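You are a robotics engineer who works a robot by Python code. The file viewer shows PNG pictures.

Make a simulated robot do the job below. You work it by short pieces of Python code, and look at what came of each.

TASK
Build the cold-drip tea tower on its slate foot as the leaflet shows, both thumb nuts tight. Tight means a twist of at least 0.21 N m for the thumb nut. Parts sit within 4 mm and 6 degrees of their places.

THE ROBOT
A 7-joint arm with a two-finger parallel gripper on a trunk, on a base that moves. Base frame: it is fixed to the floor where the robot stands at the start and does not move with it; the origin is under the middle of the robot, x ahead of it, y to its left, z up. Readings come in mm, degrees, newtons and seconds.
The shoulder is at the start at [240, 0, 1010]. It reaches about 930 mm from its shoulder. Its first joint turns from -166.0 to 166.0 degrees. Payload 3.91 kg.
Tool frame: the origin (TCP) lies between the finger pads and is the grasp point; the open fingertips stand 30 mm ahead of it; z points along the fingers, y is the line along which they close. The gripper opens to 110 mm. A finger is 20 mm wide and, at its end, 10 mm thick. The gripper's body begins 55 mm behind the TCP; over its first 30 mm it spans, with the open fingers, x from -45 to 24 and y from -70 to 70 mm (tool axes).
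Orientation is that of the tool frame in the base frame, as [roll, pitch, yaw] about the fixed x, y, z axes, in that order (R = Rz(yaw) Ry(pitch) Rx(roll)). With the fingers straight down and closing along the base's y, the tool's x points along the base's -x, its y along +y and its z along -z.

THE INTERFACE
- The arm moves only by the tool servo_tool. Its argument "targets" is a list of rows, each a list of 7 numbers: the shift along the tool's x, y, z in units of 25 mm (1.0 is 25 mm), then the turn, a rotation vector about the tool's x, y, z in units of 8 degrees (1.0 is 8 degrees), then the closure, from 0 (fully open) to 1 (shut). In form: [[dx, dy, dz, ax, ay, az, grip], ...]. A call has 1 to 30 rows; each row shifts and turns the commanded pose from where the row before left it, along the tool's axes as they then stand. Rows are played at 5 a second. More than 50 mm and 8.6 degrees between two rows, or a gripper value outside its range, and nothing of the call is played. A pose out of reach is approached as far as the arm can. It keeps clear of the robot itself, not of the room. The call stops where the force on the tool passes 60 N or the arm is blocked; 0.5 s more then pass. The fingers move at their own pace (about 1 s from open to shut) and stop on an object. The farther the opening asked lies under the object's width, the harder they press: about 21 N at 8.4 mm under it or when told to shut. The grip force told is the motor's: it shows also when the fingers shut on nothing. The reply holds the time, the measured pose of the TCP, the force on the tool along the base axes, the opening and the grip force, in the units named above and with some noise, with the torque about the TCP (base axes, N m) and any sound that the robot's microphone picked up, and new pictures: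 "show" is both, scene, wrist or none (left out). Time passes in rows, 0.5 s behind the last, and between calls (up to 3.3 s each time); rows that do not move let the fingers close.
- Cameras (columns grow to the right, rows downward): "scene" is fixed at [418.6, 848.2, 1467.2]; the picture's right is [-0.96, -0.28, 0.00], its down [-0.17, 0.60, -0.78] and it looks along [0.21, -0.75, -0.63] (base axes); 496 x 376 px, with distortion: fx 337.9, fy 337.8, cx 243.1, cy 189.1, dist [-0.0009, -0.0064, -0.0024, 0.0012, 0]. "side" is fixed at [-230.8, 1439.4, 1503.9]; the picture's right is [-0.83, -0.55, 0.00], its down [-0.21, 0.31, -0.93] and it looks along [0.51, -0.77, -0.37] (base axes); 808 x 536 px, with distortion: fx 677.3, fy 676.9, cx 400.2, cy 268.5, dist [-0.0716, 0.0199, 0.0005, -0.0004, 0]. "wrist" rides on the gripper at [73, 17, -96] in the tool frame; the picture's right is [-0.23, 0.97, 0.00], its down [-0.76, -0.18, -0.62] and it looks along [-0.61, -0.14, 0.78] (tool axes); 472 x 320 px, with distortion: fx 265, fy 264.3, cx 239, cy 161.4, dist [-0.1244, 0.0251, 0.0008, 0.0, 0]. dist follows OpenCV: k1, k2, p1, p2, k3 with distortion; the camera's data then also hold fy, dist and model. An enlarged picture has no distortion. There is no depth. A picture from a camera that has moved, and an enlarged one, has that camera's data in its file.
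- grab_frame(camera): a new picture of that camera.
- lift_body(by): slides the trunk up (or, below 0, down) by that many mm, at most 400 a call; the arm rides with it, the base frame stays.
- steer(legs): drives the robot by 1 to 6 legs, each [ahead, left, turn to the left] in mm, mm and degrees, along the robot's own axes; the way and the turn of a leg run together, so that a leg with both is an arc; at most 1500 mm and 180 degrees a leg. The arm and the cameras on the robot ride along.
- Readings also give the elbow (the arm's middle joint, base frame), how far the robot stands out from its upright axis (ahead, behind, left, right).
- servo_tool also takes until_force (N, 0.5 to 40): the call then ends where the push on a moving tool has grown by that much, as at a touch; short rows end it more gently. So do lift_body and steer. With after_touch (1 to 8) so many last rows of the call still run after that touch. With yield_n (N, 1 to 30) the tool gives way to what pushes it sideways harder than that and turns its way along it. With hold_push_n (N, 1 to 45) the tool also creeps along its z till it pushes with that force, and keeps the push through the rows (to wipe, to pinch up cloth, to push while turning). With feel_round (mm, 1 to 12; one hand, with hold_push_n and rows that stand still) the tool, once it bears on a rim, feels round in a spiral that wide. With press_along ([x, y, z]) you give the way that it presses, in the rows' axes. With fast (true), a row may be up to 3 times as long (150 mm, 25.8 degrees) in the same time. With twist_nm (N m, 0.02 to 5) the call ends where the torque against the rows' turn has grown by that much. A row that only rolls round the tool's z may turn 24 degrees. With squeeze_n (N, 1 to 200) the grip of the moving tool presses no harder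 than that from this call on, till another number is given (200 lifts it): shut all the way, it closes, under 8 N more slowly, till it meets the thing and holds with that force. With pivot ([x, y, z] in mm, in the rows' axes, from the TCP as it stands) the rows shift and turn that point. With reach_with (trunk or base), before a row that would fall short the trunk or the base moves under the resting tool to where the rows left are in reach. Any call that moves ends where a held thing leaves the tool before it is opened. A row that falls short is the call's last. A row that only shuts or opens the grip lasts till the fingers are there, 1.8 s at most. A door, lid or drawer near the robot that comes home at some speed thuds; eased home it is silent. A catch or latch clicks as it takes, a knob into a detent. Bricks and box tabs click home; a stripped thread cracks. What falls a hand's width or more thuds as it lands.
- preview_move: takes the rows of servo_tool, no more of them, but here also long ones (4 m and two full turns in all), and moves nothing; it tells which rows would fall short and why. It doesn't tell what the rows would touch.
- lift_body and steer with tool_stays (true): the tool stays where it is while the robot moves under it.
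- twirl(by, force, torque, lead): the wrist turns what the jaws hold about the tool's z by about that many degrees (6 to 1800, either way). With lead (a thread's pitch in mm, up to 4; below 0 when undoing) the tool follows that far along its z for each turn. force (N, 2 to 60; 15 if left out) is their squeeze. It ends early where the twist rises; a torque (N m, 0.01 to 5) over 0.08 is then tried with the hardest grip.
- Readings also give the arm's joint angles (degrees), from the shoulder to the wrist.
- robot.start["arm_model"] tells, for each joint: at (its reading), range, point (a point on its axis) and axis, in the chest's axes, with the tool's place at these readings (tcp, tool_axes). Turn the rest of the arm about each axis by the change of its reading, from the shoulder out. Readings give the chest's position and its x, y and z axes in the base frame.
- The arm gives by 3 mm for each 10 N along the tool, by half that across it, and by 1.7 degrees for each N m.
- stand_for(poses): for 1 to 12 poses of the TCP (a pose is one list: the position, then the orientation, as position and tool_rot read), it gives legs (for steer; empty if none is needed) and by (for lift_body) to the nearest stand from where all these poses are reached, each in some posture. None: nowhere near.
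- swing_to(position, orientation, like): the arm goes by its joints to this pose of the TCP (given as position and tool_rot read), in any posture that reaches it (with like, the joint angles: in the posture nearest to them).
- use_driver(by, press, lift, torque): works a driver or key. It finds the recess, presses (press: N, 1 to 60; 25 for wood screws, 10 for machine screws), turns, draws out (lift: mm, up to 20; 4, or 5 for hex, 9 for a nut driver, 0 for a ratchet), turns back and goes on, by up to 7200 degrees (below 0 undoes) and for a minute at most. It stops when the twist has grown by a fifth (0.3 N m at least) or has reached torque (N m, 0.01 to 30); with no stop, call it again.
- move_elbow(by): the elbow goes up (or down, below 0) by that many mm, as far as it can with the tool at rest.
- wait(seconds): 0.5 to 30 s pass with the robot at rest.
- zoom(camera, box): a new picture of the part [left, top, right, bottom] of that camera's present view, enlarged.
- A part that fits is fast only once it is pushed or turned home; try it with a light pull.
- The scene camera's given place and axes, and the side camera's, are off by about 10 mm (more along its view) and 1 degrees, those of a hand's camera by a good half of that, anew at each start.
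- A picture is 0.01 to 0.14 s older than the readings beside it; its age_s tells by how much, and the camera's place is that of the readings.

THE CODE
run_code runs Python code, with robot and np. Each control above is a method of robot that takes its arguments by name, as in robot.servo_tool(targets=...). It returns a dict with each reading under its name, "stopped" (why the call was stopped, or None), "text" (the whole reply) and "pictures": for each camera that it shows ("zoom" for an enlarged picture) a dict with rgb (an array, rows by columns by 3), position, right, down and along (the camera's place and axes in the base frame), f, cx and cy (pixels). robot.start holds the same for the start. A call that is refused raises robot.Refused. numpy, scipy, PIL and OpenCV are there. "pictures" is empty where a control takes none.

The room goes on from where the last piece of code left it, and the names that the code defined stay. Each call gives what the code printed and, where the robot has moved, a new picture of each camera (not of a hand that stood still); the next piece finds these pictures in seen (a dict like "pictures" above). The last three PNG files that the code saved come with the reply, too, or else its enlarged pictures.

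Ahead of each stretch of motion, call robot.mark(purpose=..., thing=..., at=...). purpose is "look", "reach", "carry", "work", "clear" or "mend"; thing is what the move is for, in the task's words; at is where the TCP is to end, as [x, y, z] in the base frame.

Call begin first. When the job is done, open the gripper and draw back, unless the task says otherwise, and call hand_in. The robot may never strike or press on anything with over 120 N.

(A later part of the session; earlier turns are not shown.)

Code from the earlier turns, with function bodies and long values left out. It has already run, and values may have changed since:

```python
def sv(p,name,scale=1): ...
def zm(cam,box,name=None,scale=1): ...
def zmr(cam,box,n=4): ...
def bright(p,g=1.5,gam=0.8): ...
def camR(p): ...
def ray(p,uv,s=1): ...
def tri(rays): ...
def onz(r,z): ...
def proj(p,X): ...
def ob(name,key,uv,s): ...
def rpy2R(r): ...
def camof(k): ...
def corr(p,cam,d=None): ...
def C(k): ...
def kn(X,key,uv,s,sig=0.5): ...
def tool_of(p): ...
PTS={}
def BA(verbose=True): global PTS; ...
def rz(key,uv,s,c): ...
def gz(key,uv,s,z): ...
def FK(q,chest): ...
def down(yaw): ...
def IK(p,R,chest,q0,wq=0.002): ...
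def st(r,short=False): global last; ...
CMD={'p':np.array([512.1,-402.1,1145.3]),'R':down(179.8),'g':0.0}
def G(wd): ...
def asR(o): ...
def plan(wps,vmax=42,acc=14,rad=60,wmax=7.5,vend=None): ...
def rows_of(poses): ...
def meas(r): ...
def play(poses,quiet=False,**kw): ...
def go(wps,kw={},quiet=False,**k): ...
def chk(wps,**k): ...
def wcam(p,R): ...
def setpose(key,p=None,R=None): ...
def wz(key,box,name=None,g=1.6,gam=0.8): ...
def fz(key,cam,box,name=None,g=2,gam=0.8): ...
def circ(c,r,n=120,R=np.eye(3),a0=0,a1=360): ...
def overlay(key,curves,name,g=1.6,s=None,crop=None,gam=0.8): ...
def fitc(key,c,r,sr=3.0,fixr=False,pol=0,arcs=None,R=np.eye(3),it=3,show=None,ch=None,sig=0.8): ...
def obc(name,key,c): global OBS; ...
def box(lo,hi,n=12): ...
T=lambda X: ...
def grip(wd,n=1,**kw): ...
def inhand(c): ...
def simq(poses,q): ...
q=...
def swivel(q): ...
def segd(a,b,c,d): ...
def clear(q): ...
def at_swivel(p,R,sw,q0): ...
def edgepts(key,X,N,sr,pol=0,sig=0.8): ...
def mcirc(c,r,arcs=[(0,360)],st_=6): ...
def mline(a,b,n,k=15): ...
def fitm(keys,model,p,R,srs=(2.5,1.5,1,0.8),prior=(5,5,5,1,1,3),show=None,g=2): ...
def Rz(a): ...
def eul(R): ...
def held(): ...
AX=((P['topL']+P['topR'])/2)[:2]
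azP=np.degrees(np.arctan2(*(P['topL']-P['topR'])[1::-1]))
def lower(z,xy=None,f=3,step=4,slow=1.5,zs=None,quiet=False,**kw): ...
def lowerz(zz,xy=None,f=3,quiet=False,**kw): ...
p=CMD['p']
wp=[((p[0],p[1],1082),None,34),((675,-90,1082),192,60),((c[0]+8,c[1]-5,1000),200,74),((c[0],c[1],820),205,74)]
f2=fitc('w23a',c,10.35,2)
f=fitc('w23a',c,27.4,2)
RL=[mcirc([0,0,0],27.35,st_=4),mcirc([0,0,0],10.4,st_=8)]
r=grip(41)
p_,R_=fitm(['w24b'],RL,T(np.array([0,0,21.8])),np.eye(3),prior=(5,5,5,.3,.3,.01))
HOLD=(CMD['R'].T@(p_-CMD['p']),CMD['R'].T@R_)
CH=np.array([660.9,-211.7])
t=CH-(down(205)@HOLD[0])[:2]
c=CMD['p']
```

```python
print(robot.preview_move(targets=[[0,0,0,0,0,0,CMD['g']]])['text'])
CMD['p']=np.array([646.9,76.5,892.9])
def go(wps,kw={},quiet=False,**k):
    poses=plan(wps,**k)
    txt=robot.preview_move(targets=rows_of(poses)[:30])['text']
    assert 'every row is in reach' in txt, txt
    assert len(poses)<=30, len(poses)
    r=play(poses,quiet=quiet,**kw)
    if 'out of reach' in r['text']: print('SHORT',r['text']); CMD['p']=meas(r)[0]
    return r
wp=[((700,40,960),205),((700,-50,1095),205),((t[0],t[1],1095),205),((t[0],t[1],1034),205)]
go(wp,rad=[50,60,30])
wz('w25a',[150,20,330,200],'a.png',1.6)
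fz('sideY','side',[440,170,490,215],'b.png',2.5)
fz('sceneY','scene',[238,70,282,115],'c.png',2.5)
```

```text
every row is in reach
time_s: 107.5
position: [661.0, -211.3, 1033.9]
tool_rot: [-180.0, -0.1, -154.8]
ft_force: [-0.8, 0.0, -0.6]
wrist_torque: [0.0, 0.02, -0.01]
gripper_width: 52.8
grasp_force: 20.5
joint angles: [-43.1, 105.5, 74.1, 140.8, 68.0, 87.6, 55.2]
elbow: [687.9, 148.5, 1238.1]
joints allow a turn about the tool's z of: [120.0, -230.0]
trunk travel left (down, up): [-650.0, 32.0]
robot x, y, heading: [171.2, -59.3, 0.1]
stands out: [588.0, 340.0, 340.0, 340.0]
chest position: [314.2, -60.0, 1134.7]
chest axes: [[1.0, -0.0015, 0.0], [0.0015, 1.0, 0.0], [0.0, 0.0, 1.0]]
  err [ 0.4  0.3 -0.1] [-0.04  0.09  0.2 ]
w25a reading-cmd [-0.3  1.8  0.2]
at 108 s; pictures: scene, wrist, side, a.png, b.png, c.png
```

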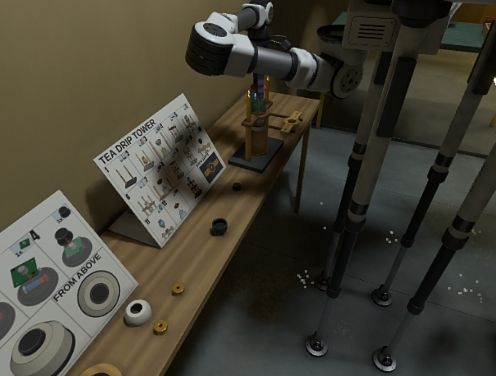

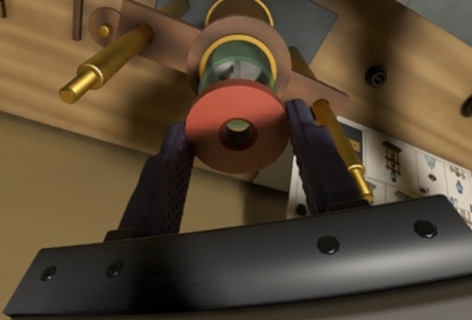

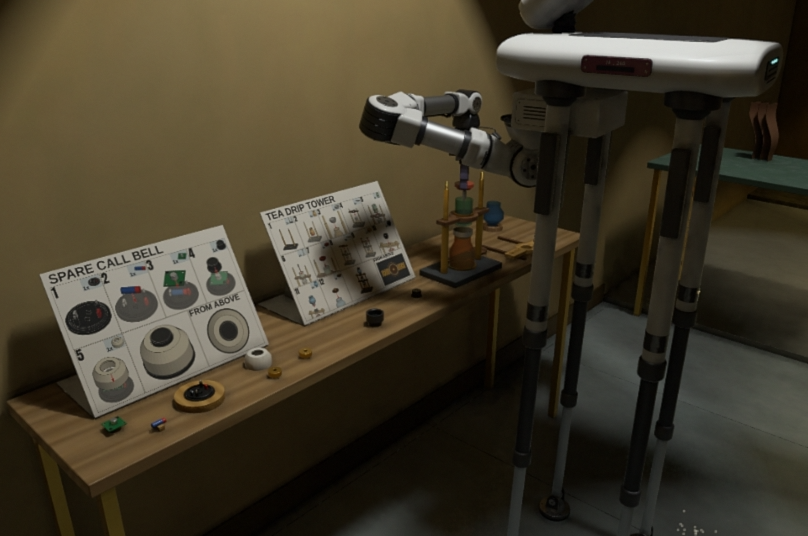

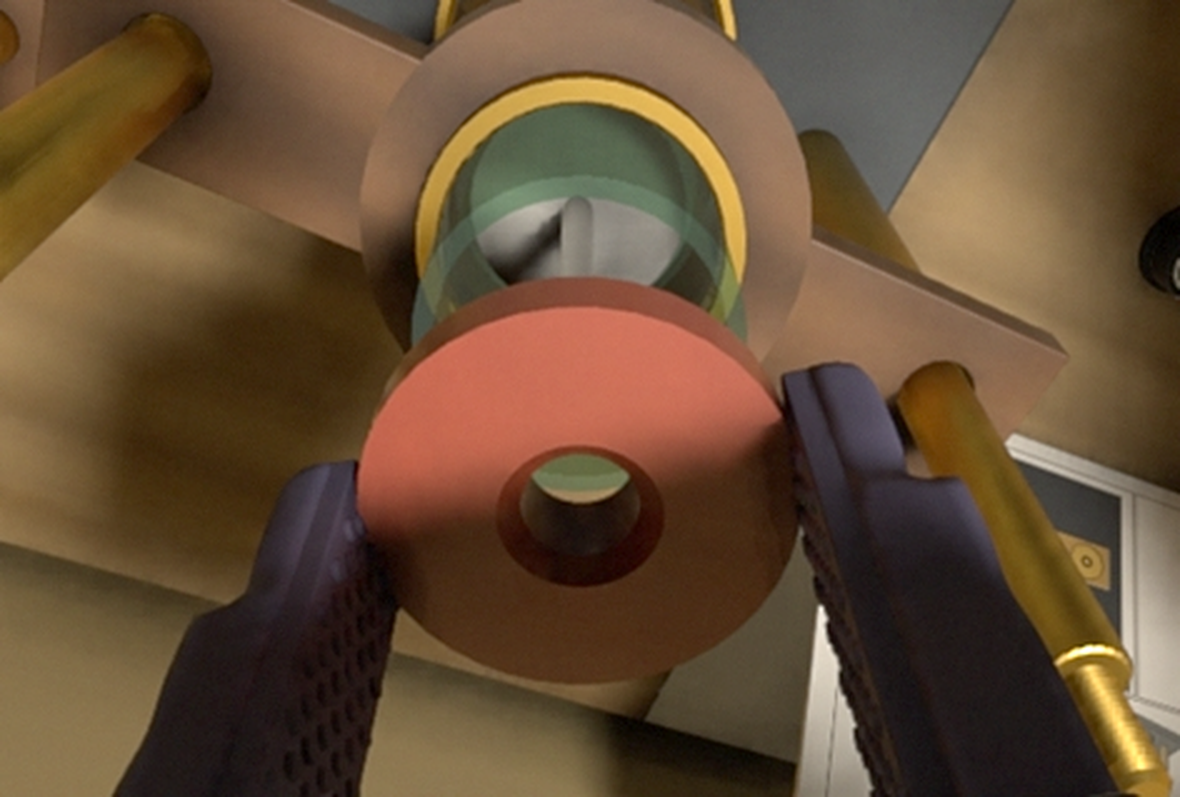

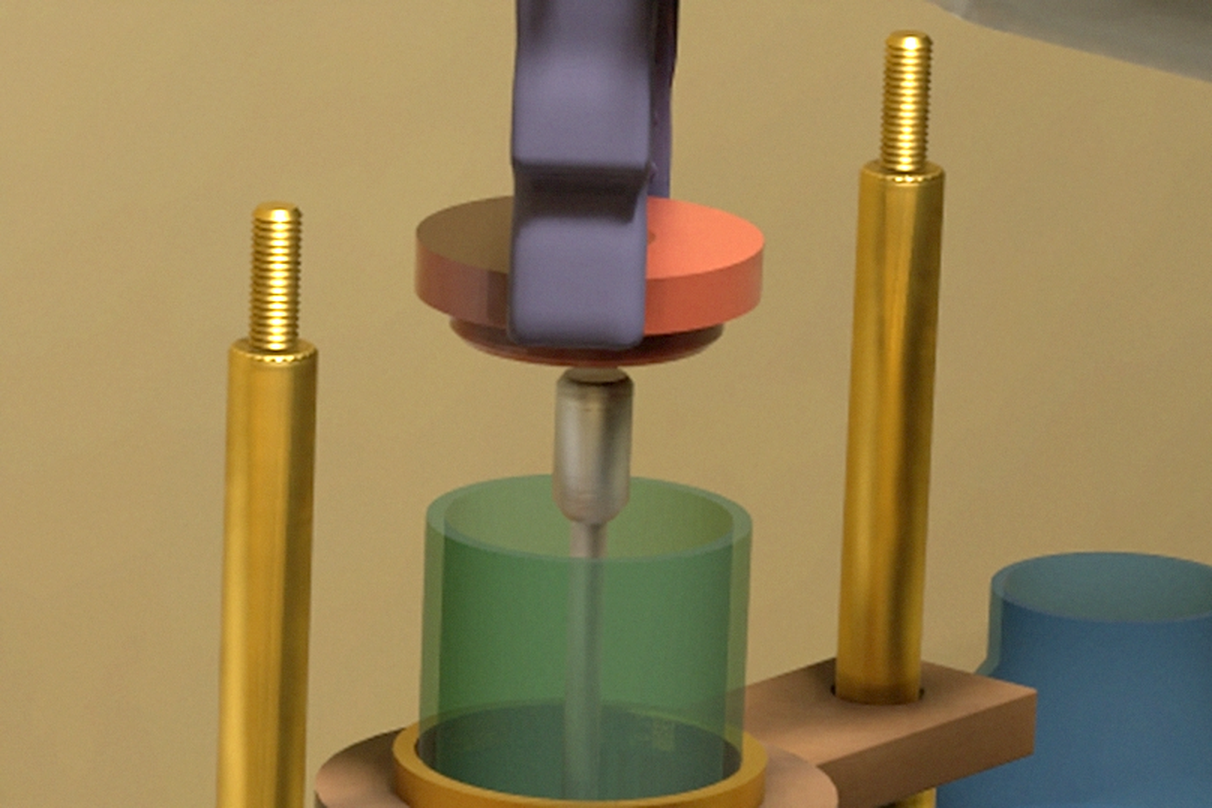

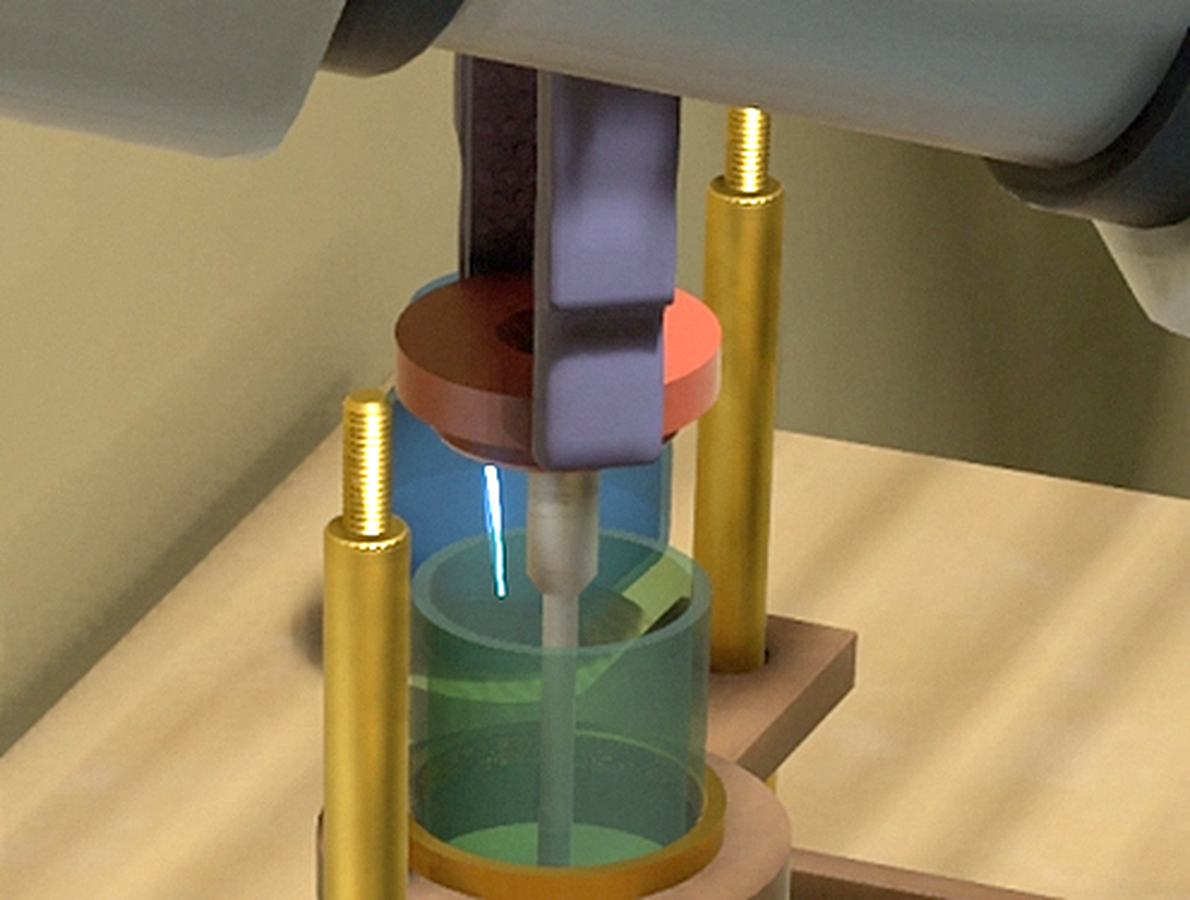

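```python
print('side',[rz('sideY',uv,1.5,CH) for uv in [(416,237),(765,243),(555,395),(633,397),(425,517),(752,522),(449,322),(723,327)]])
print('scene',[rz('sceneY',uv,2.4,CH) for uv in [(395,333),(722,338),(527,500),(598,500),(412,588),(711,592)]])
p_,R_=fitm(['w25a'],RL,*held(),prior=(5,5,5,1,1,.01));print(p_,eul(R_),inhand(p_))
print(fitc('w25a',np.r_[CH,964.8],26,1.5,fixr=True,arcs=[(115,295)]),fitc('w25a',np.r_[CH,925.3],30,1.5,arcs=[(130,280)],pol=-1,fixr=True))
```

```text
side [(-28.7, 1010.0), (26.3, 1010.6), (-5.8, 984.7), (6.5, 984.8), (-25.8, 964.1), (26.2, 964.9), (-23.0, 996.3), (20.3, 996.7)]
scene [(-28.6, 1010.0), (26.3, 1009.8), (-5.8, 980.4), (6.3, 980.5), (-25.3, 964.3), (26.2, 964.4)]
  fit: n 135 median px 0.1 sd [0.11 0.03 0.19 0.22 0.22 0.01]
[ 660.95 -211.71 1012.16] [0.14 0.03 0.  ] [-0.29 -0.21 21.84]
(array([ 660.09, -212.15,  964.8 ]), 26, 0.07, 47) (array([ 660.21, -212.04,  925.3 ]), 30, 0.02, 50)
at 108 s; pictures: none, as the robot has not moved
```

```python
CMD['p'][2]-=1.5
zz=[1030.5,1028.5,1026.5,1024.5,1022.5,1020,1016,1012,1008,1005,1003,1001,999.5,998,996.5,995,993.5,992]
r=lowerz(zz,xy=CMD['p'][:2]+[-1.45,-0.55])
fz('sideY2','side',[440,170,490,215],'b.png',2.5)
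wz('w26a',[150,20,330,200],'a.png',1.6)
```

```text
time_s: 111.6
position: [659.1, -211.0, 996.2]
tool_rot: [-180.0, -0.1, -154.8]
ft_force: [-0.2, -0.1, -0.1]
wrist_torque: [0.0, -0.04, -0.02]
gripper_width: 52.8
grasp_force: 20.5
joint angles: [-42.3, 103.7, 80.6, 142.9, 74.2, 84.6, 53.7]
elbow: [695.7, 146.5, 1225.7]
joints allow a turn about the tool's z of: [120.0, -230.0]
trunk travel left (down, up): [-650.0, 33.0]
robot x, y, heading: [171.2, -59.3, 0.1]
stands out: [592.0, 340.0, 340.0, 340.0]
chest position: [314.2, -60.0, 1134.7]
chest axes: [[1.0, -0.0015, 0.0], [0.0015, 1.0, 0.0], [0.0, 0.0, 1.0]]
stopped in row 18: the force on the tool changed by as much as was asked; the commanded pose now lies on the row's line, as far along as the tool got
  err [-0.   1.2  0.5]
w26a reading-cmd [0.1 2.1 1. ]
at 112 s; pictures: scene, wrist, side, b.png, a.png
```

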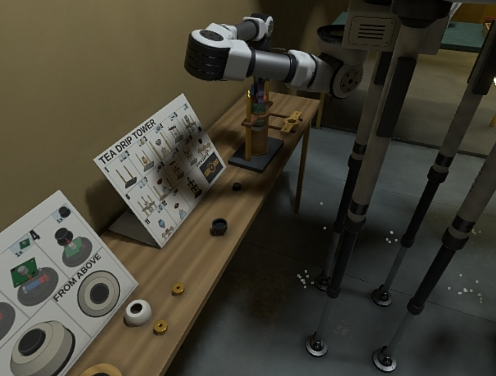

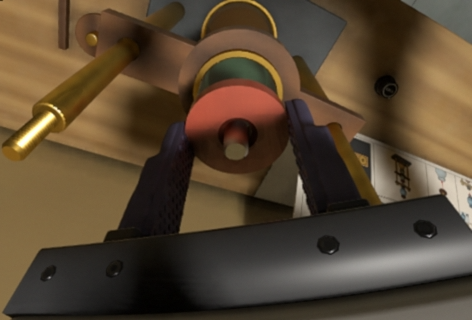

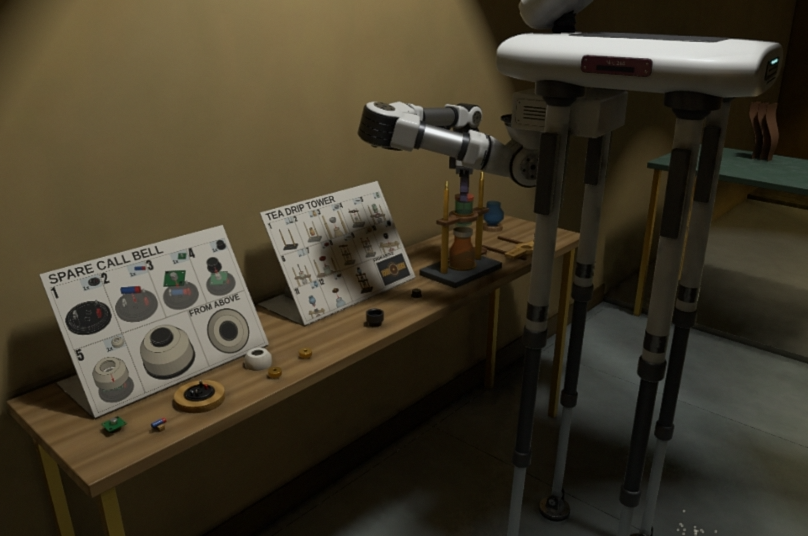

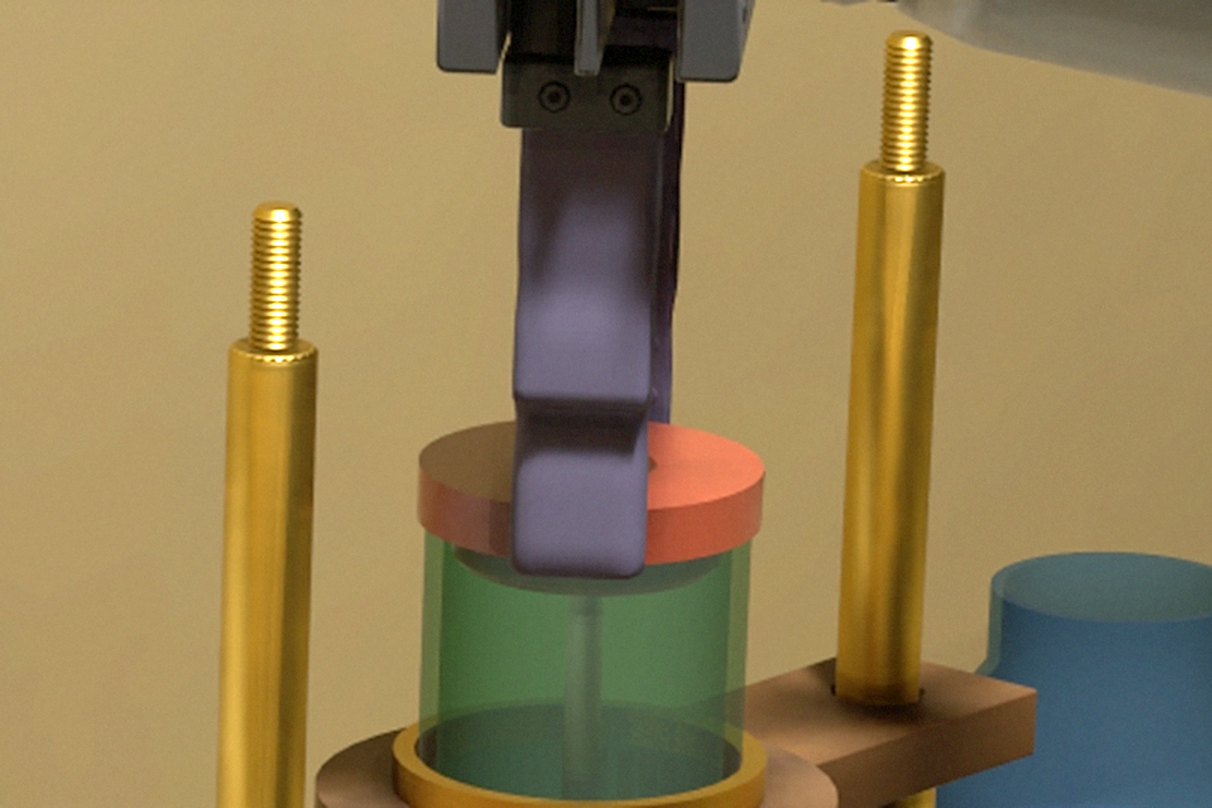

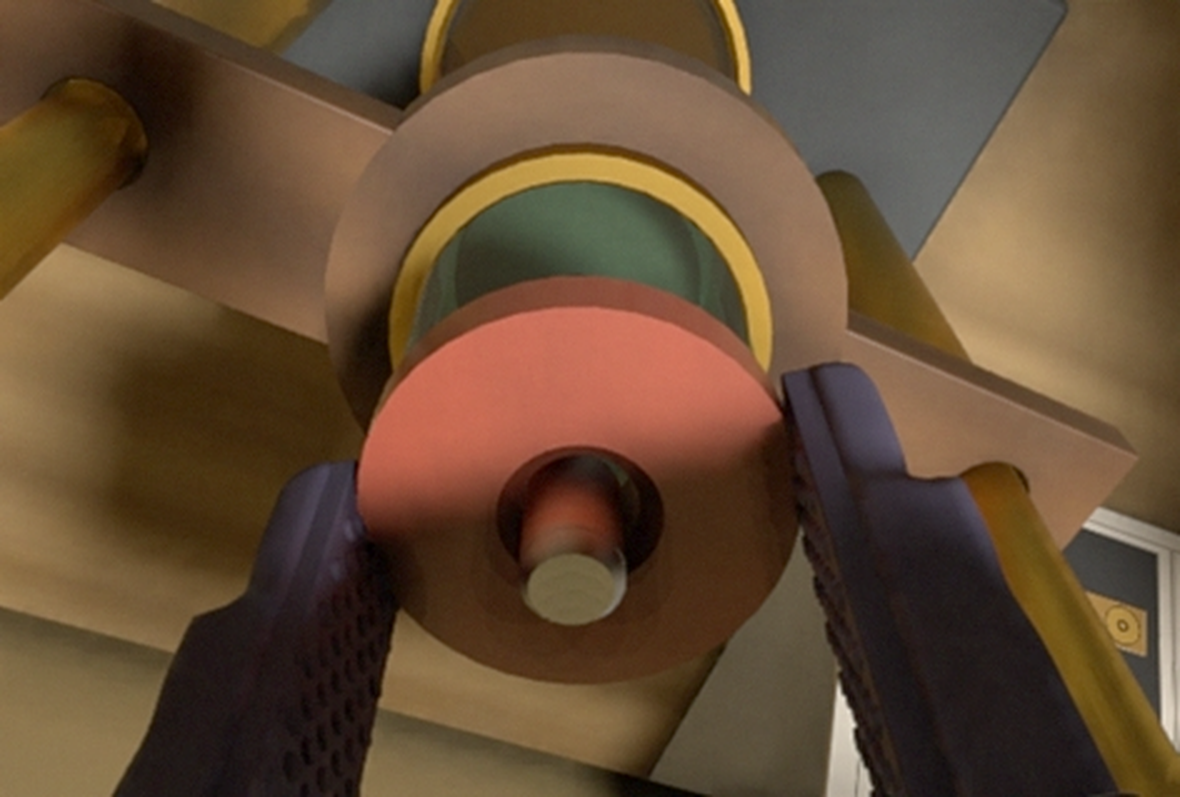

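```python
P=PTS
c=(P['tyA']+P['tyB'])/2; az=np.degrees(np.arctan2(*(P['tyA']-P['tyB'])[1::-1])); print(c,az)
q0=np.array(last['joint angles'])
for z in (930,900,830,778): print(z,[(sw,clear(q:=at_swivel(np.r_[c[:2],z],down(az+150),sw,q0)),round(q[1])) for sw in (5,12,20,30,40)])
robot.mark(purpose='clear',thing='red lid',at=[659,-212,1080])
grip(70)
p=CMD['p']
robot.mark(purpose='reach',thing='top yoke',at=[c[0],c[1],778])
go([((p[0],p[1],1082),None,70),((c[0]+25,c[1]+50,1082),az+145,86),((c[0],c[1],915),az+150,88)],rad=[35,70])
print(swivel(last['joint angles']),clear(last['joint angles']))
wz('w27a',[110,0,350,160],'a.png',1.5)
```

```text
[ 569.79 -472.36  759.31] 82.03474049386503
930 [(5, 64, 94), (12, 89, 100), (20, 106, 107), (30, 125, 115), (40, 141, 123)]
900 [(5, 51, 92), (12, 67, 98), (20, 85, 104), (30, 105, 112), (40, 121, 120)]
830 [(5, 5, 87), (12, 21, 93), (20, 39, 99), (30, 60, 106), (40, 79, 113)]
778 [(5, -18, 83), (12, -6, 88), (20, 10, 94), (30, 31, 101), (40, 52, 108)]
[659.1, -211.0, 996.2] [-180.0, -0.1, -154.8] F [0.0, 0.0, -0.1] T [-0.05, 0.0, 0.01] w 69.6 0.0 stopped: None
  err [-0.   1.2  0.5] [-0.04  0.09  0.2 ]
time_s: 115.6
position: [571.6, -472.7, 917.2]
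tool_rot: [179.8, 0.1, -128.0]
ft_force: [0.6, 0.4, -0.3]
wrist_torque: [-0.02, 0.0, 0.0]
gripper_width: 87.8
grasp_force: 0.1
joint angles: [11.8, 98.3, 97.2, 115.9, 85.3, 80.0, 1.2]
elbow: [755.7, -166.6, 1182.9]
joints allow a turn about the tool's z of: [170.0, -180.0]
trunk travel left (down, up): [-650.0, 33.0]
robot x, y, heading: [171.2, -59.3, 0.1]
stands out: [654.0, 340.0, 340.0, 483.0]
chest position: [313.7, -60.3, 1134.1]
chest axes: [[1.0, -0.0014, -0.0001], [0.0014, 1.0, 0.0001], [0.0001, -0.0001, 1.0]]
  err [ 1.8 -0.3  2.2] [ 0.2   0.1  -0.03]
10.8 80
w27a reading-cmd [1.  1.4 0.4]
at 116 s; pictures: scene, wrist, side, a.png
```

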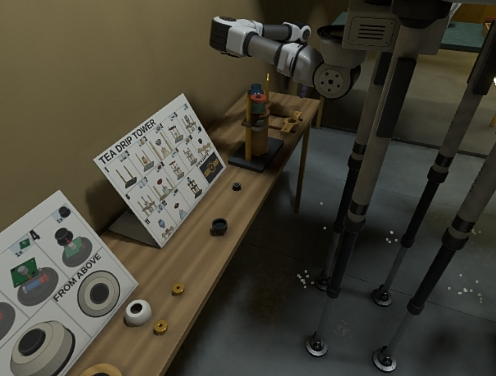

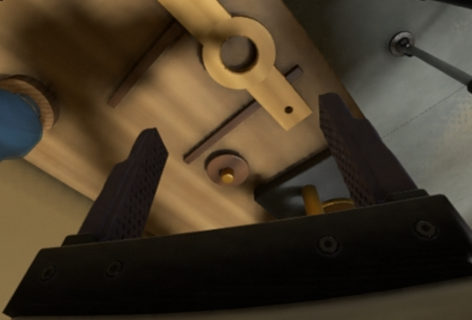

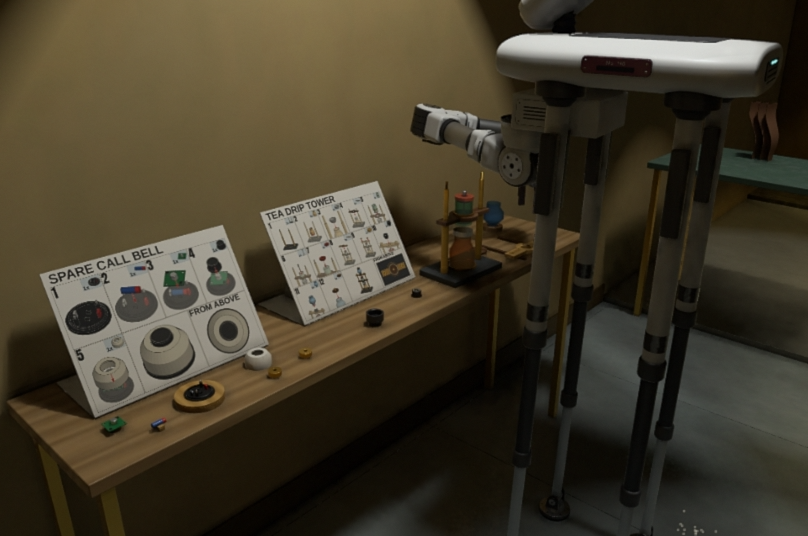

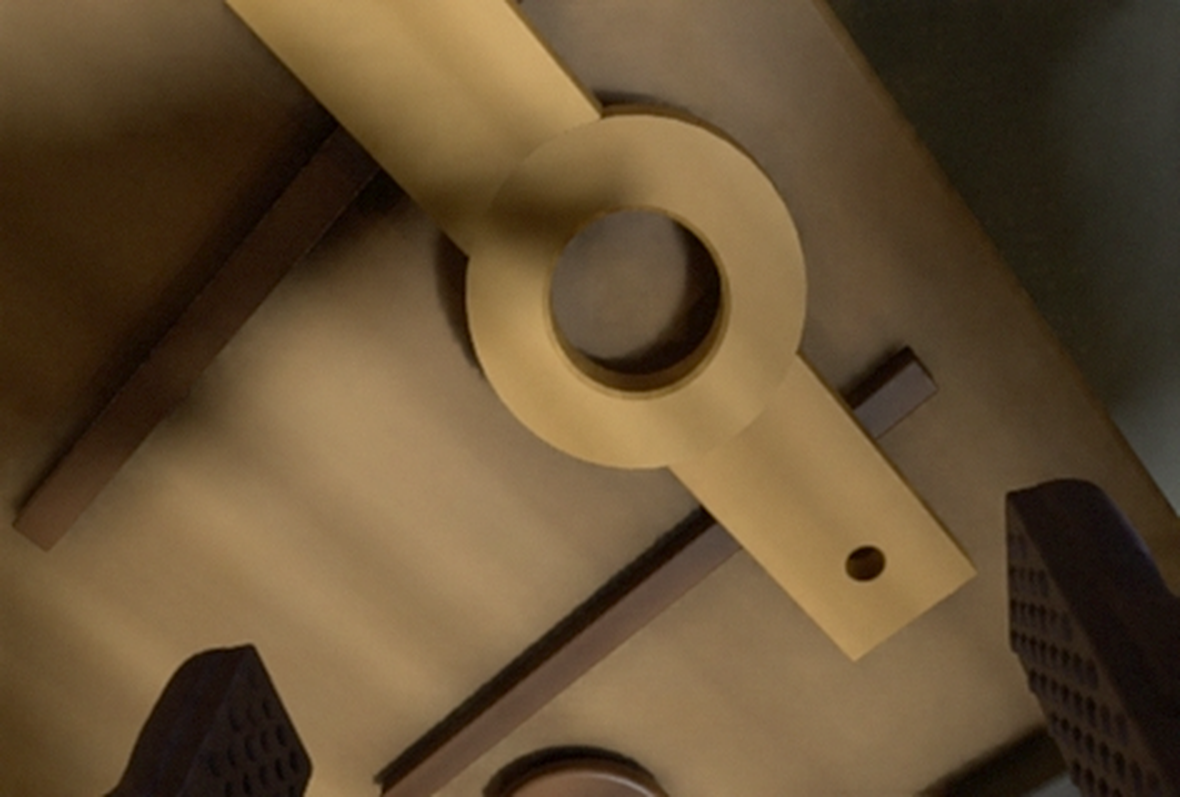

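```python
TY=[mcirc([0,0,0],34,[(36,144),(216,324)],4),mcirc([78,0,-0.2],4.55,st_=15),mcirc([-78,0,-0.2],4.55,st_=15)]
p_,R_=fitm(['w27a'],TY,np.r_[c[:2],759.6],Rz(az),prior=(5,5,1,.3,.3,3));print(p_,eul(R_))
go([((p_[0],p_[1],860),None,88)],vmax=28,acc=12,quiet=True)
print(swivel(last['joint angles']),clear(last['joint angles']))
st(robot.move_elbow(by=120),True); print(swivel(last['joint angles']),clear(last['joint angles']),last['joint angles'])
wz('w28a',[100,0,360,180],'a.png',1.5)
p_,R_=fitm(['w28a'],TY,p_,R_,prior=(5,5,2,.3,.3,3));print(p_,eul(R_))
print([rz('sideB',uv,1.5,gz('sideB',(594,667),1.5,759.6)) for uv in [(594,667),(593,700)]])
```

```text
fit: n 84 median px 0.04 sd [0.11 0.07 0.35 0.27 0.23 0.09]
[ 568.73 -472.55  758.83] [-0.    0.15 82.28]
[569.1, -472.6, 861.5] [179.8, 0.1, -128.1] F [0.1, -0.1, -0.1] T [-0.02, -0.02, 0.0] w 87.8 0.1 stopped: None
  err [ 0.4 -0.   1.5] [ 0.2   0.1  -0.13]
10.9 42
[568.7, -472.6, 861.5] [179.9, 0.1, -128.1] F [0.2, 0.0, -0.6] T [-0.01, 0.04, -0.02] w 87.8 0.1 stopped: None
38.4 98 [21.9, 115.9, 120.5, 115.1, 75.2, 53.2, 3.1]
w28a reading-cmd [-0.   1.9  1.7]
  fit: n 97 median px 0.06 sd [0.07 0.06 0.2  0.33 0.17 0.07]
[ 569.43 -471.74  758.71] [-0.29  0.03 82.25]
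[(-0.0, 759.6), (0.4, 748.8)]
at 118 s; pictures: scene, wrist, side, a.png
```

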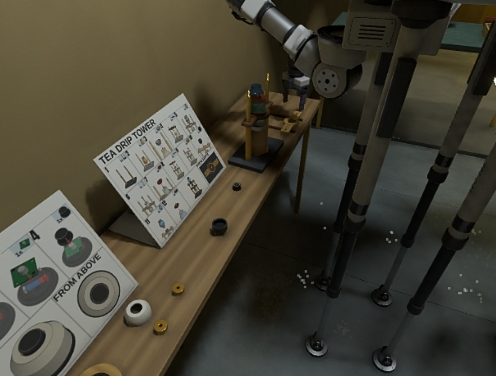

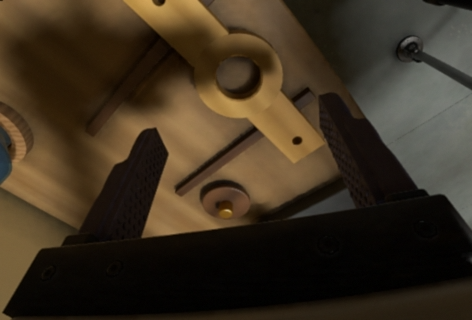

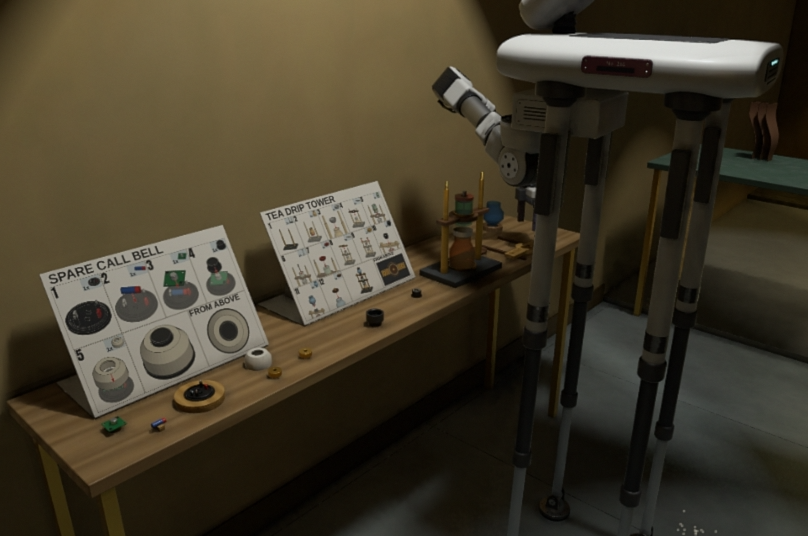

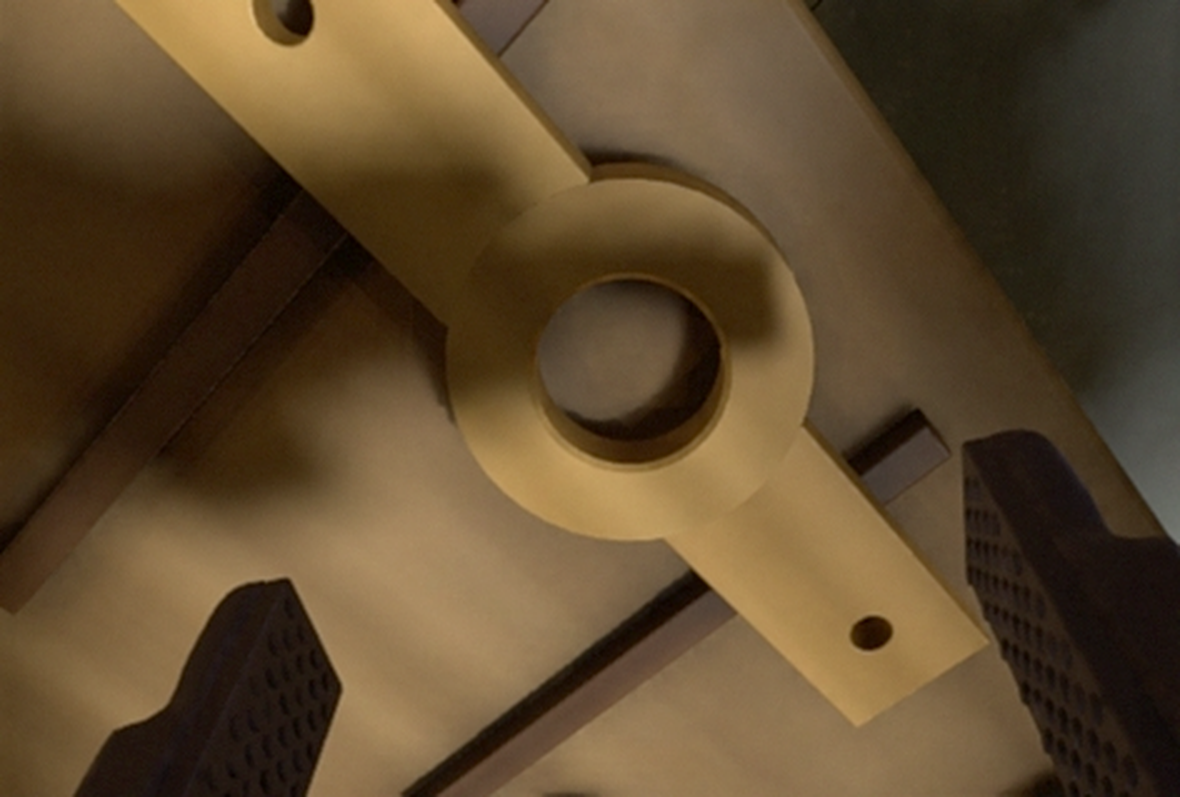

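```python
CMD['p'][2]+=0.9; p_[2]+=0.9
go([((p_[0],p_[1],778),None,86)],vmax=24,acc=10,quiet=True)
print(swivel(last['joint angles']),clear(last['joint angles']))
wz('w29a',[70,0,400,220],'a.png',1.6)
p_,R_=fitm(['w29a'],TY,p_,R_,prior=(5,5,2,.3,.3,3));print(p_,eul(R_),inhand(p_))
```

```text
[568.7, -471.0, 777.8] [-180.0, -0.3, -128.1] F [0.1, -0.1, -0.1] T [0.0, 0.0, -0.03] w 86.4 0.0 stopped: None
  err [-0.7  0.7 -0.2] [-0.24  0.18 -0.13]
31.5 36
w29a reading-cmd [-0.5  1.4 -0.6]
  fit: n 103 median px 0.25 sd [0.07 0.07 0.11 0.18 0.13 0.08]
[ 569.34 -472.64  759.56] [-0.33 -0.31 82.17] [ 0.77 -0.48 18.44]
at 120 s; pictures: scene, wrist, side, a.png
```

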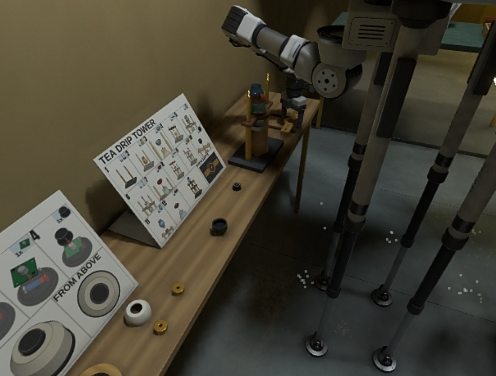

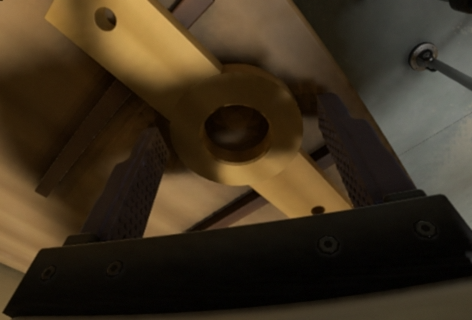

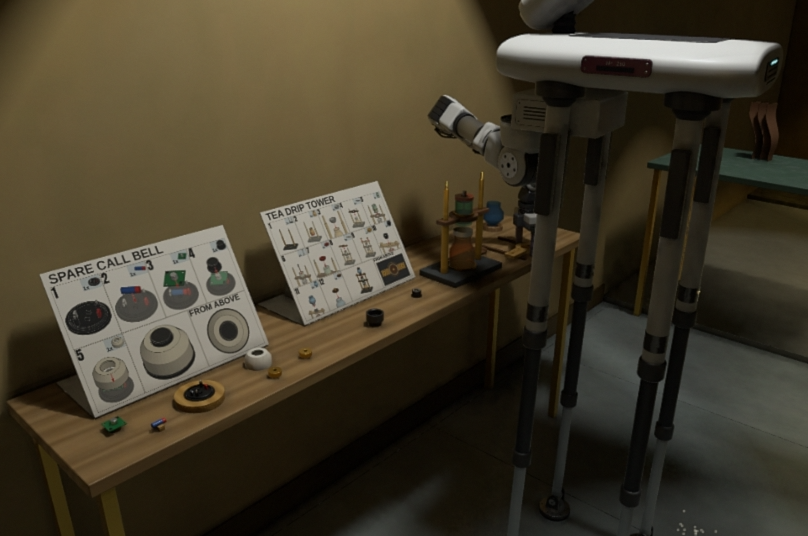

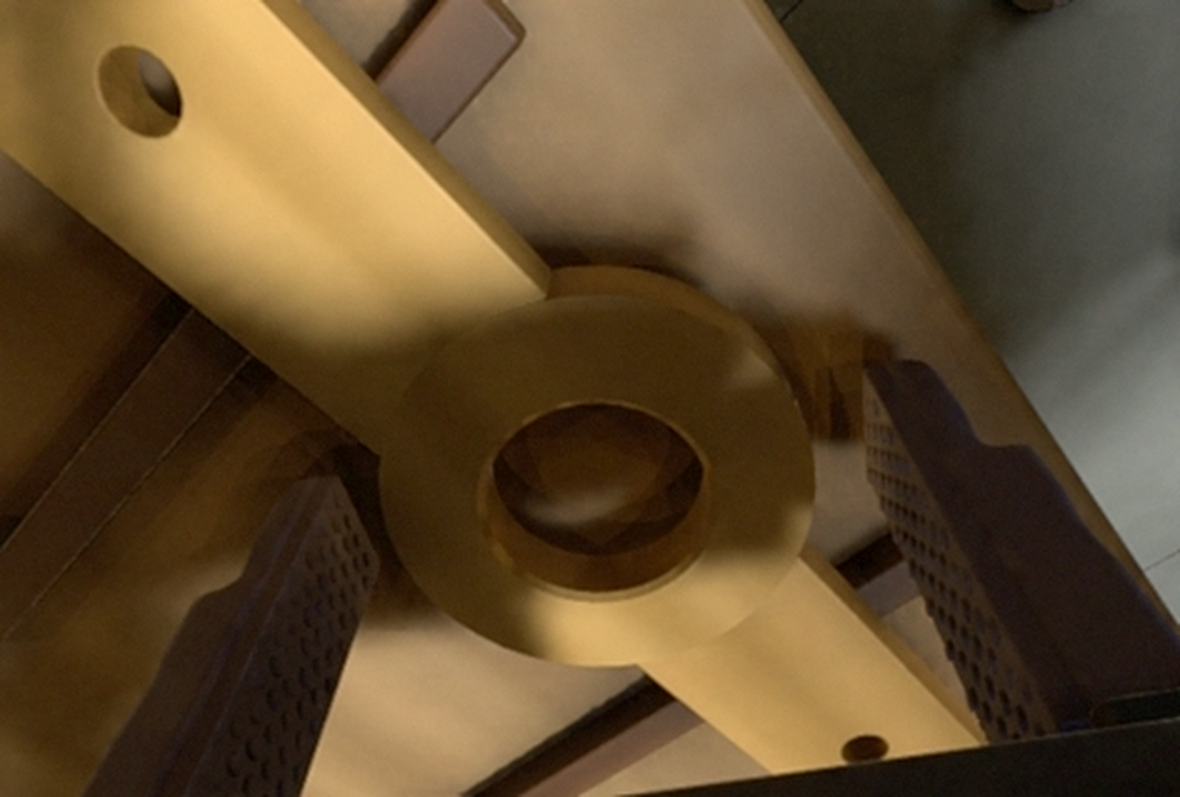

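```python
r=grip(55)
assert 64<r['gripper_width']<70
wz('w29b',[70,0,400,220],None)
p_,R_=fitm(['w29b'],TY,p_,R_,prior=(5,5,2,.3,.3,3));print(p_,eul(R_),inhand(p_))
HOLD=(CMD['R'].T@(p_-CMD['p']),CMD['R'].T@R_)
yw=eul(CMD['R'])[2]+azP-eul(R_)[2]; t=AX-(down(yw)@HOLD[0])[:2]; print(yw,t)
robot.mark(purpose='carry',thing='top yoke',at=[t[0],t[1],1038])
c=CMD['p']
go([((c[0],c[1],950),None),((c[0]+15,c[1]+25,1100),yw+1),((t[0],t[1],1100),yw),((t[0],t[1],1065),yw)],rad=[60,45,22],vmax=38,acc=12)
wz('w30a',[70,0,400,220],'a.png',1.6)
fz('sideZ','side',[430,160,500,200],'b.png',2.5)
p_,R_=fitm(['w30a'],TY,*held(),prior=(5,5,5,2,2,3));print(p_,eul(R_),inhand(p_),p_+R_@[78,0,0],p_+R_@[-78,0,0])
```

```text
[568.8, -471.1, 777.6] [-180.0, -0.3, -128.1] F [0.7, -1.1, 0.6] T [-0.03, -0.05, -0.03] w 66.3 21.0 stopped: None
  err [-0.6  0.6 -0.4] [-0.24  0.18 -0.13]
w29b reading-cmd [-0.4  1.4 -0.8]
  fit: n 97 median px 0.24 sd [0.08 0.09 0.14 0.19 0.14 0.09]
[ 569.14 -472.41  759.78] [-0.23 -0.29 82.2 ] [ 0.71 -0.19 18.22]
-130.84649516991016 [ 660.68 -210.31]
time_s: 125.3
position: [661.7, -209.5, 1065.0]
tool_rot: [-179.9, -0.6, -130.5]
ft_force: [-0.5, -0.9, -0.8]
wrist_torque: [0.03, 0.01, 0.01]
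gripper_width: 66.3
grasp_force: 21.2
joint angles: [-41.9, 101.4, 68.5, 139.2, 65.9, 94.4, 30.0]
elbow: [695.0, 146.5, 1225.1]
joints allow a turn about the tool's z of: [150.0, -210.0]
trunk travel left (down, up): [-655.0, 27.0]
robot x, y, heading: [171.2, -59.3, 0.1]
stands out: [595.0, 340.0, 340.0, 340.0]
chest position: [313.9, -59.9, 1140.8]
chest axes: [[1.0, -0.0014, 0.0001], [0.0014, 1.0, 0.0], [-0.0001, 0.0, 1.0]]
  err [1.  0.8 0. ] [-0.52  0.32  0.35]
w30a reading-cmd [ 0.4  2.8 -1.5]
  fit: n 96 median px 0.14 sd [0.07 0.06 0.13 0.21 0.13 0.07]
[ 660.36 -210.92 1046.95] [-0.1  -0.14 79.32] [ 0.68 -0.15 18.05] [ 674.82 -134.28 1047.13] [ 645.89 -287.57 1046.77]
at 125 s; pictures: scene, wrist, side, a.png, b.png
```

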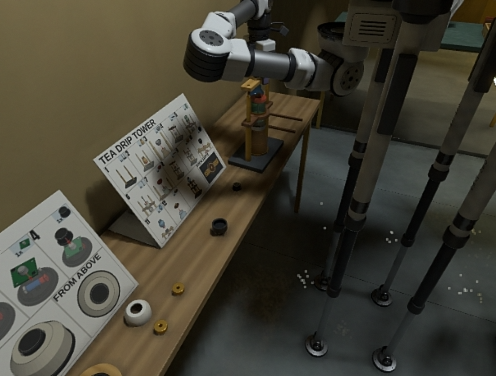

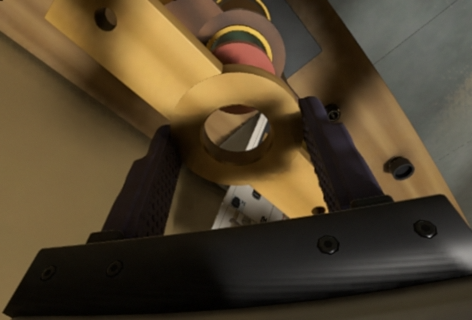

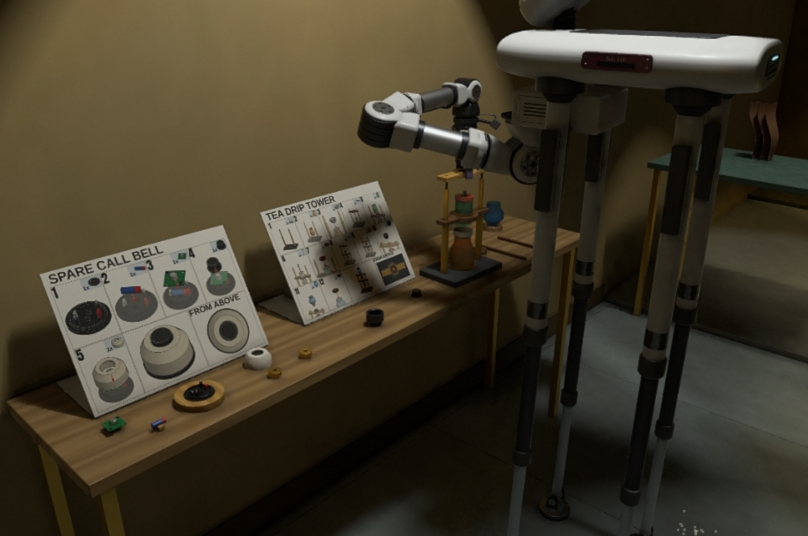

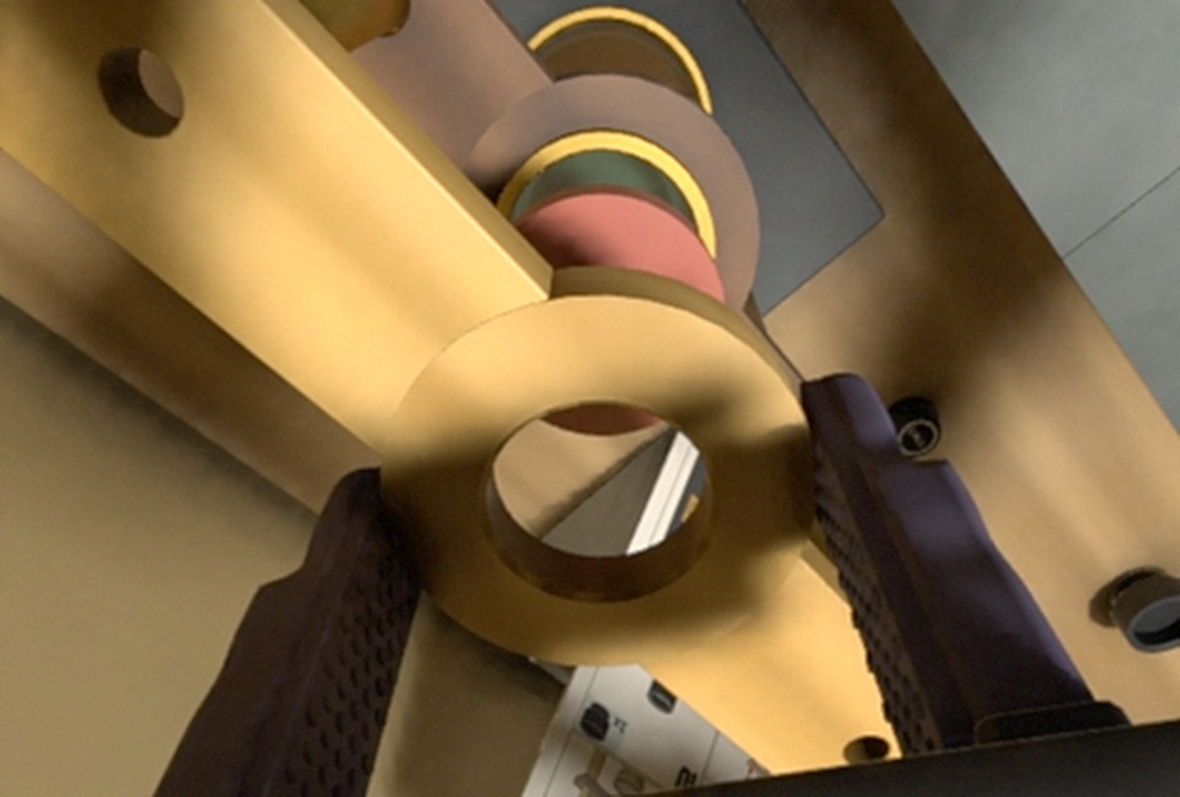

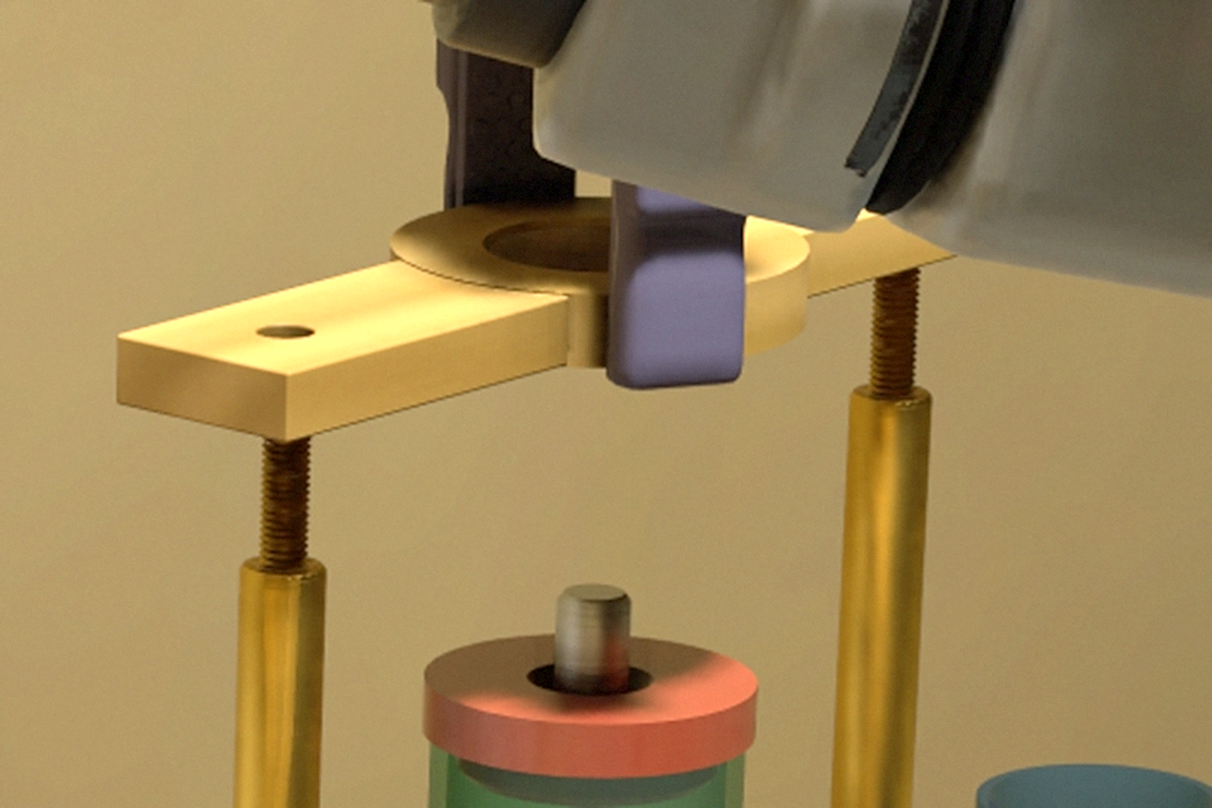

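```python
P=PTS
fz('sceneZ','scene',[232,62,282,102],'c.png',2.0)
print('L',[rz('sideZ',uv,1.5,P['topL']) for uv in [(256,331),(315,332),(262,470),(309,470)]],'C',[rz('sideZ',uv,1.5,AX) for uv in [(391,243),(810,249)]],'R',[rz('sideZ',uv,1.5,P['topR']) for uv in [(873,300),(919,300)]])
print('ref lower yoke',[rz('sideR',uv,1.5,AX) for uv in [(346,364),(861,372)]])
# tower in the wrist picture
TW=[mcirc([0,0,919.4],42,[(100,215)],3),mcirc([0,0,768],44,[(175,275)],4),mcirc([0,0,768],41.2,[(175,275)],4)]
Rm=rpy2R(last['tool_rot']); setpose('w30a',R=Rm)
pt,Rt_=fitm(['w30a'],TW,np.r_[AX,0],np.eye(3),prior=(5,5,.01,.001,.001,.001),show=['a.png']);print('tower',pt)
print(fitc('w30a',np.r_[AX,919.4],42,2,fixr=True,arcs=[(100,215)]),fitc('w30a',np.r_[AX,768],44,2,fixr=True,pol=-1,arcs=[(175,275)]),fitc('w30a',np.r_[AX,973.8],27.35,2,fixr=True,arcs=[(150,270)]))
p_,R_=fitm(['w30a'],TY,*held(),prior=(5,5,5,2,2,3));print(p_,eul(R_),p_+R_@[78,0,0],p_+R_@[-78,0,0])
```

```text
L [(-5.5, 1046.0), (3.8, 1046.0), (-3.9, 1023.5), (3.5, 1023.6)] C [(-35.0, 1046.2), (32.9, 1047.0)] R [(-3.9, 1023.8), (3.7, 1024.0)]
ref lower yoke [(-41.7, 1026.0), (42.0, 1027.0)]
  fit: n 87 median px 0.22 sd [0.07 0.11 0.01 0.   0.   0.  ]
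tower [ 659.51 -211.73    0.  ]
(array([ 659.53, -211.49,  919.4 ]), 42, 0.06, 36) (array([ 659.75, -212.24,  768.  ]), 44, 0.05, 31) (array([ 659.18, -212.22,  973.8 ]), 27.35, 0.04, 33)
  fit: n 96 median px 0.14 sd [0.07 0.06 0.13 0.21 0.13 0.07]
[ 660.26 -211.09 1046.96] [ 0.11  0.43 79.66] [ 674.26 -134.36 1046.37] [ 646.27 -287.82 1047.54]
at 125 s; pictures: c.png, a.png
```

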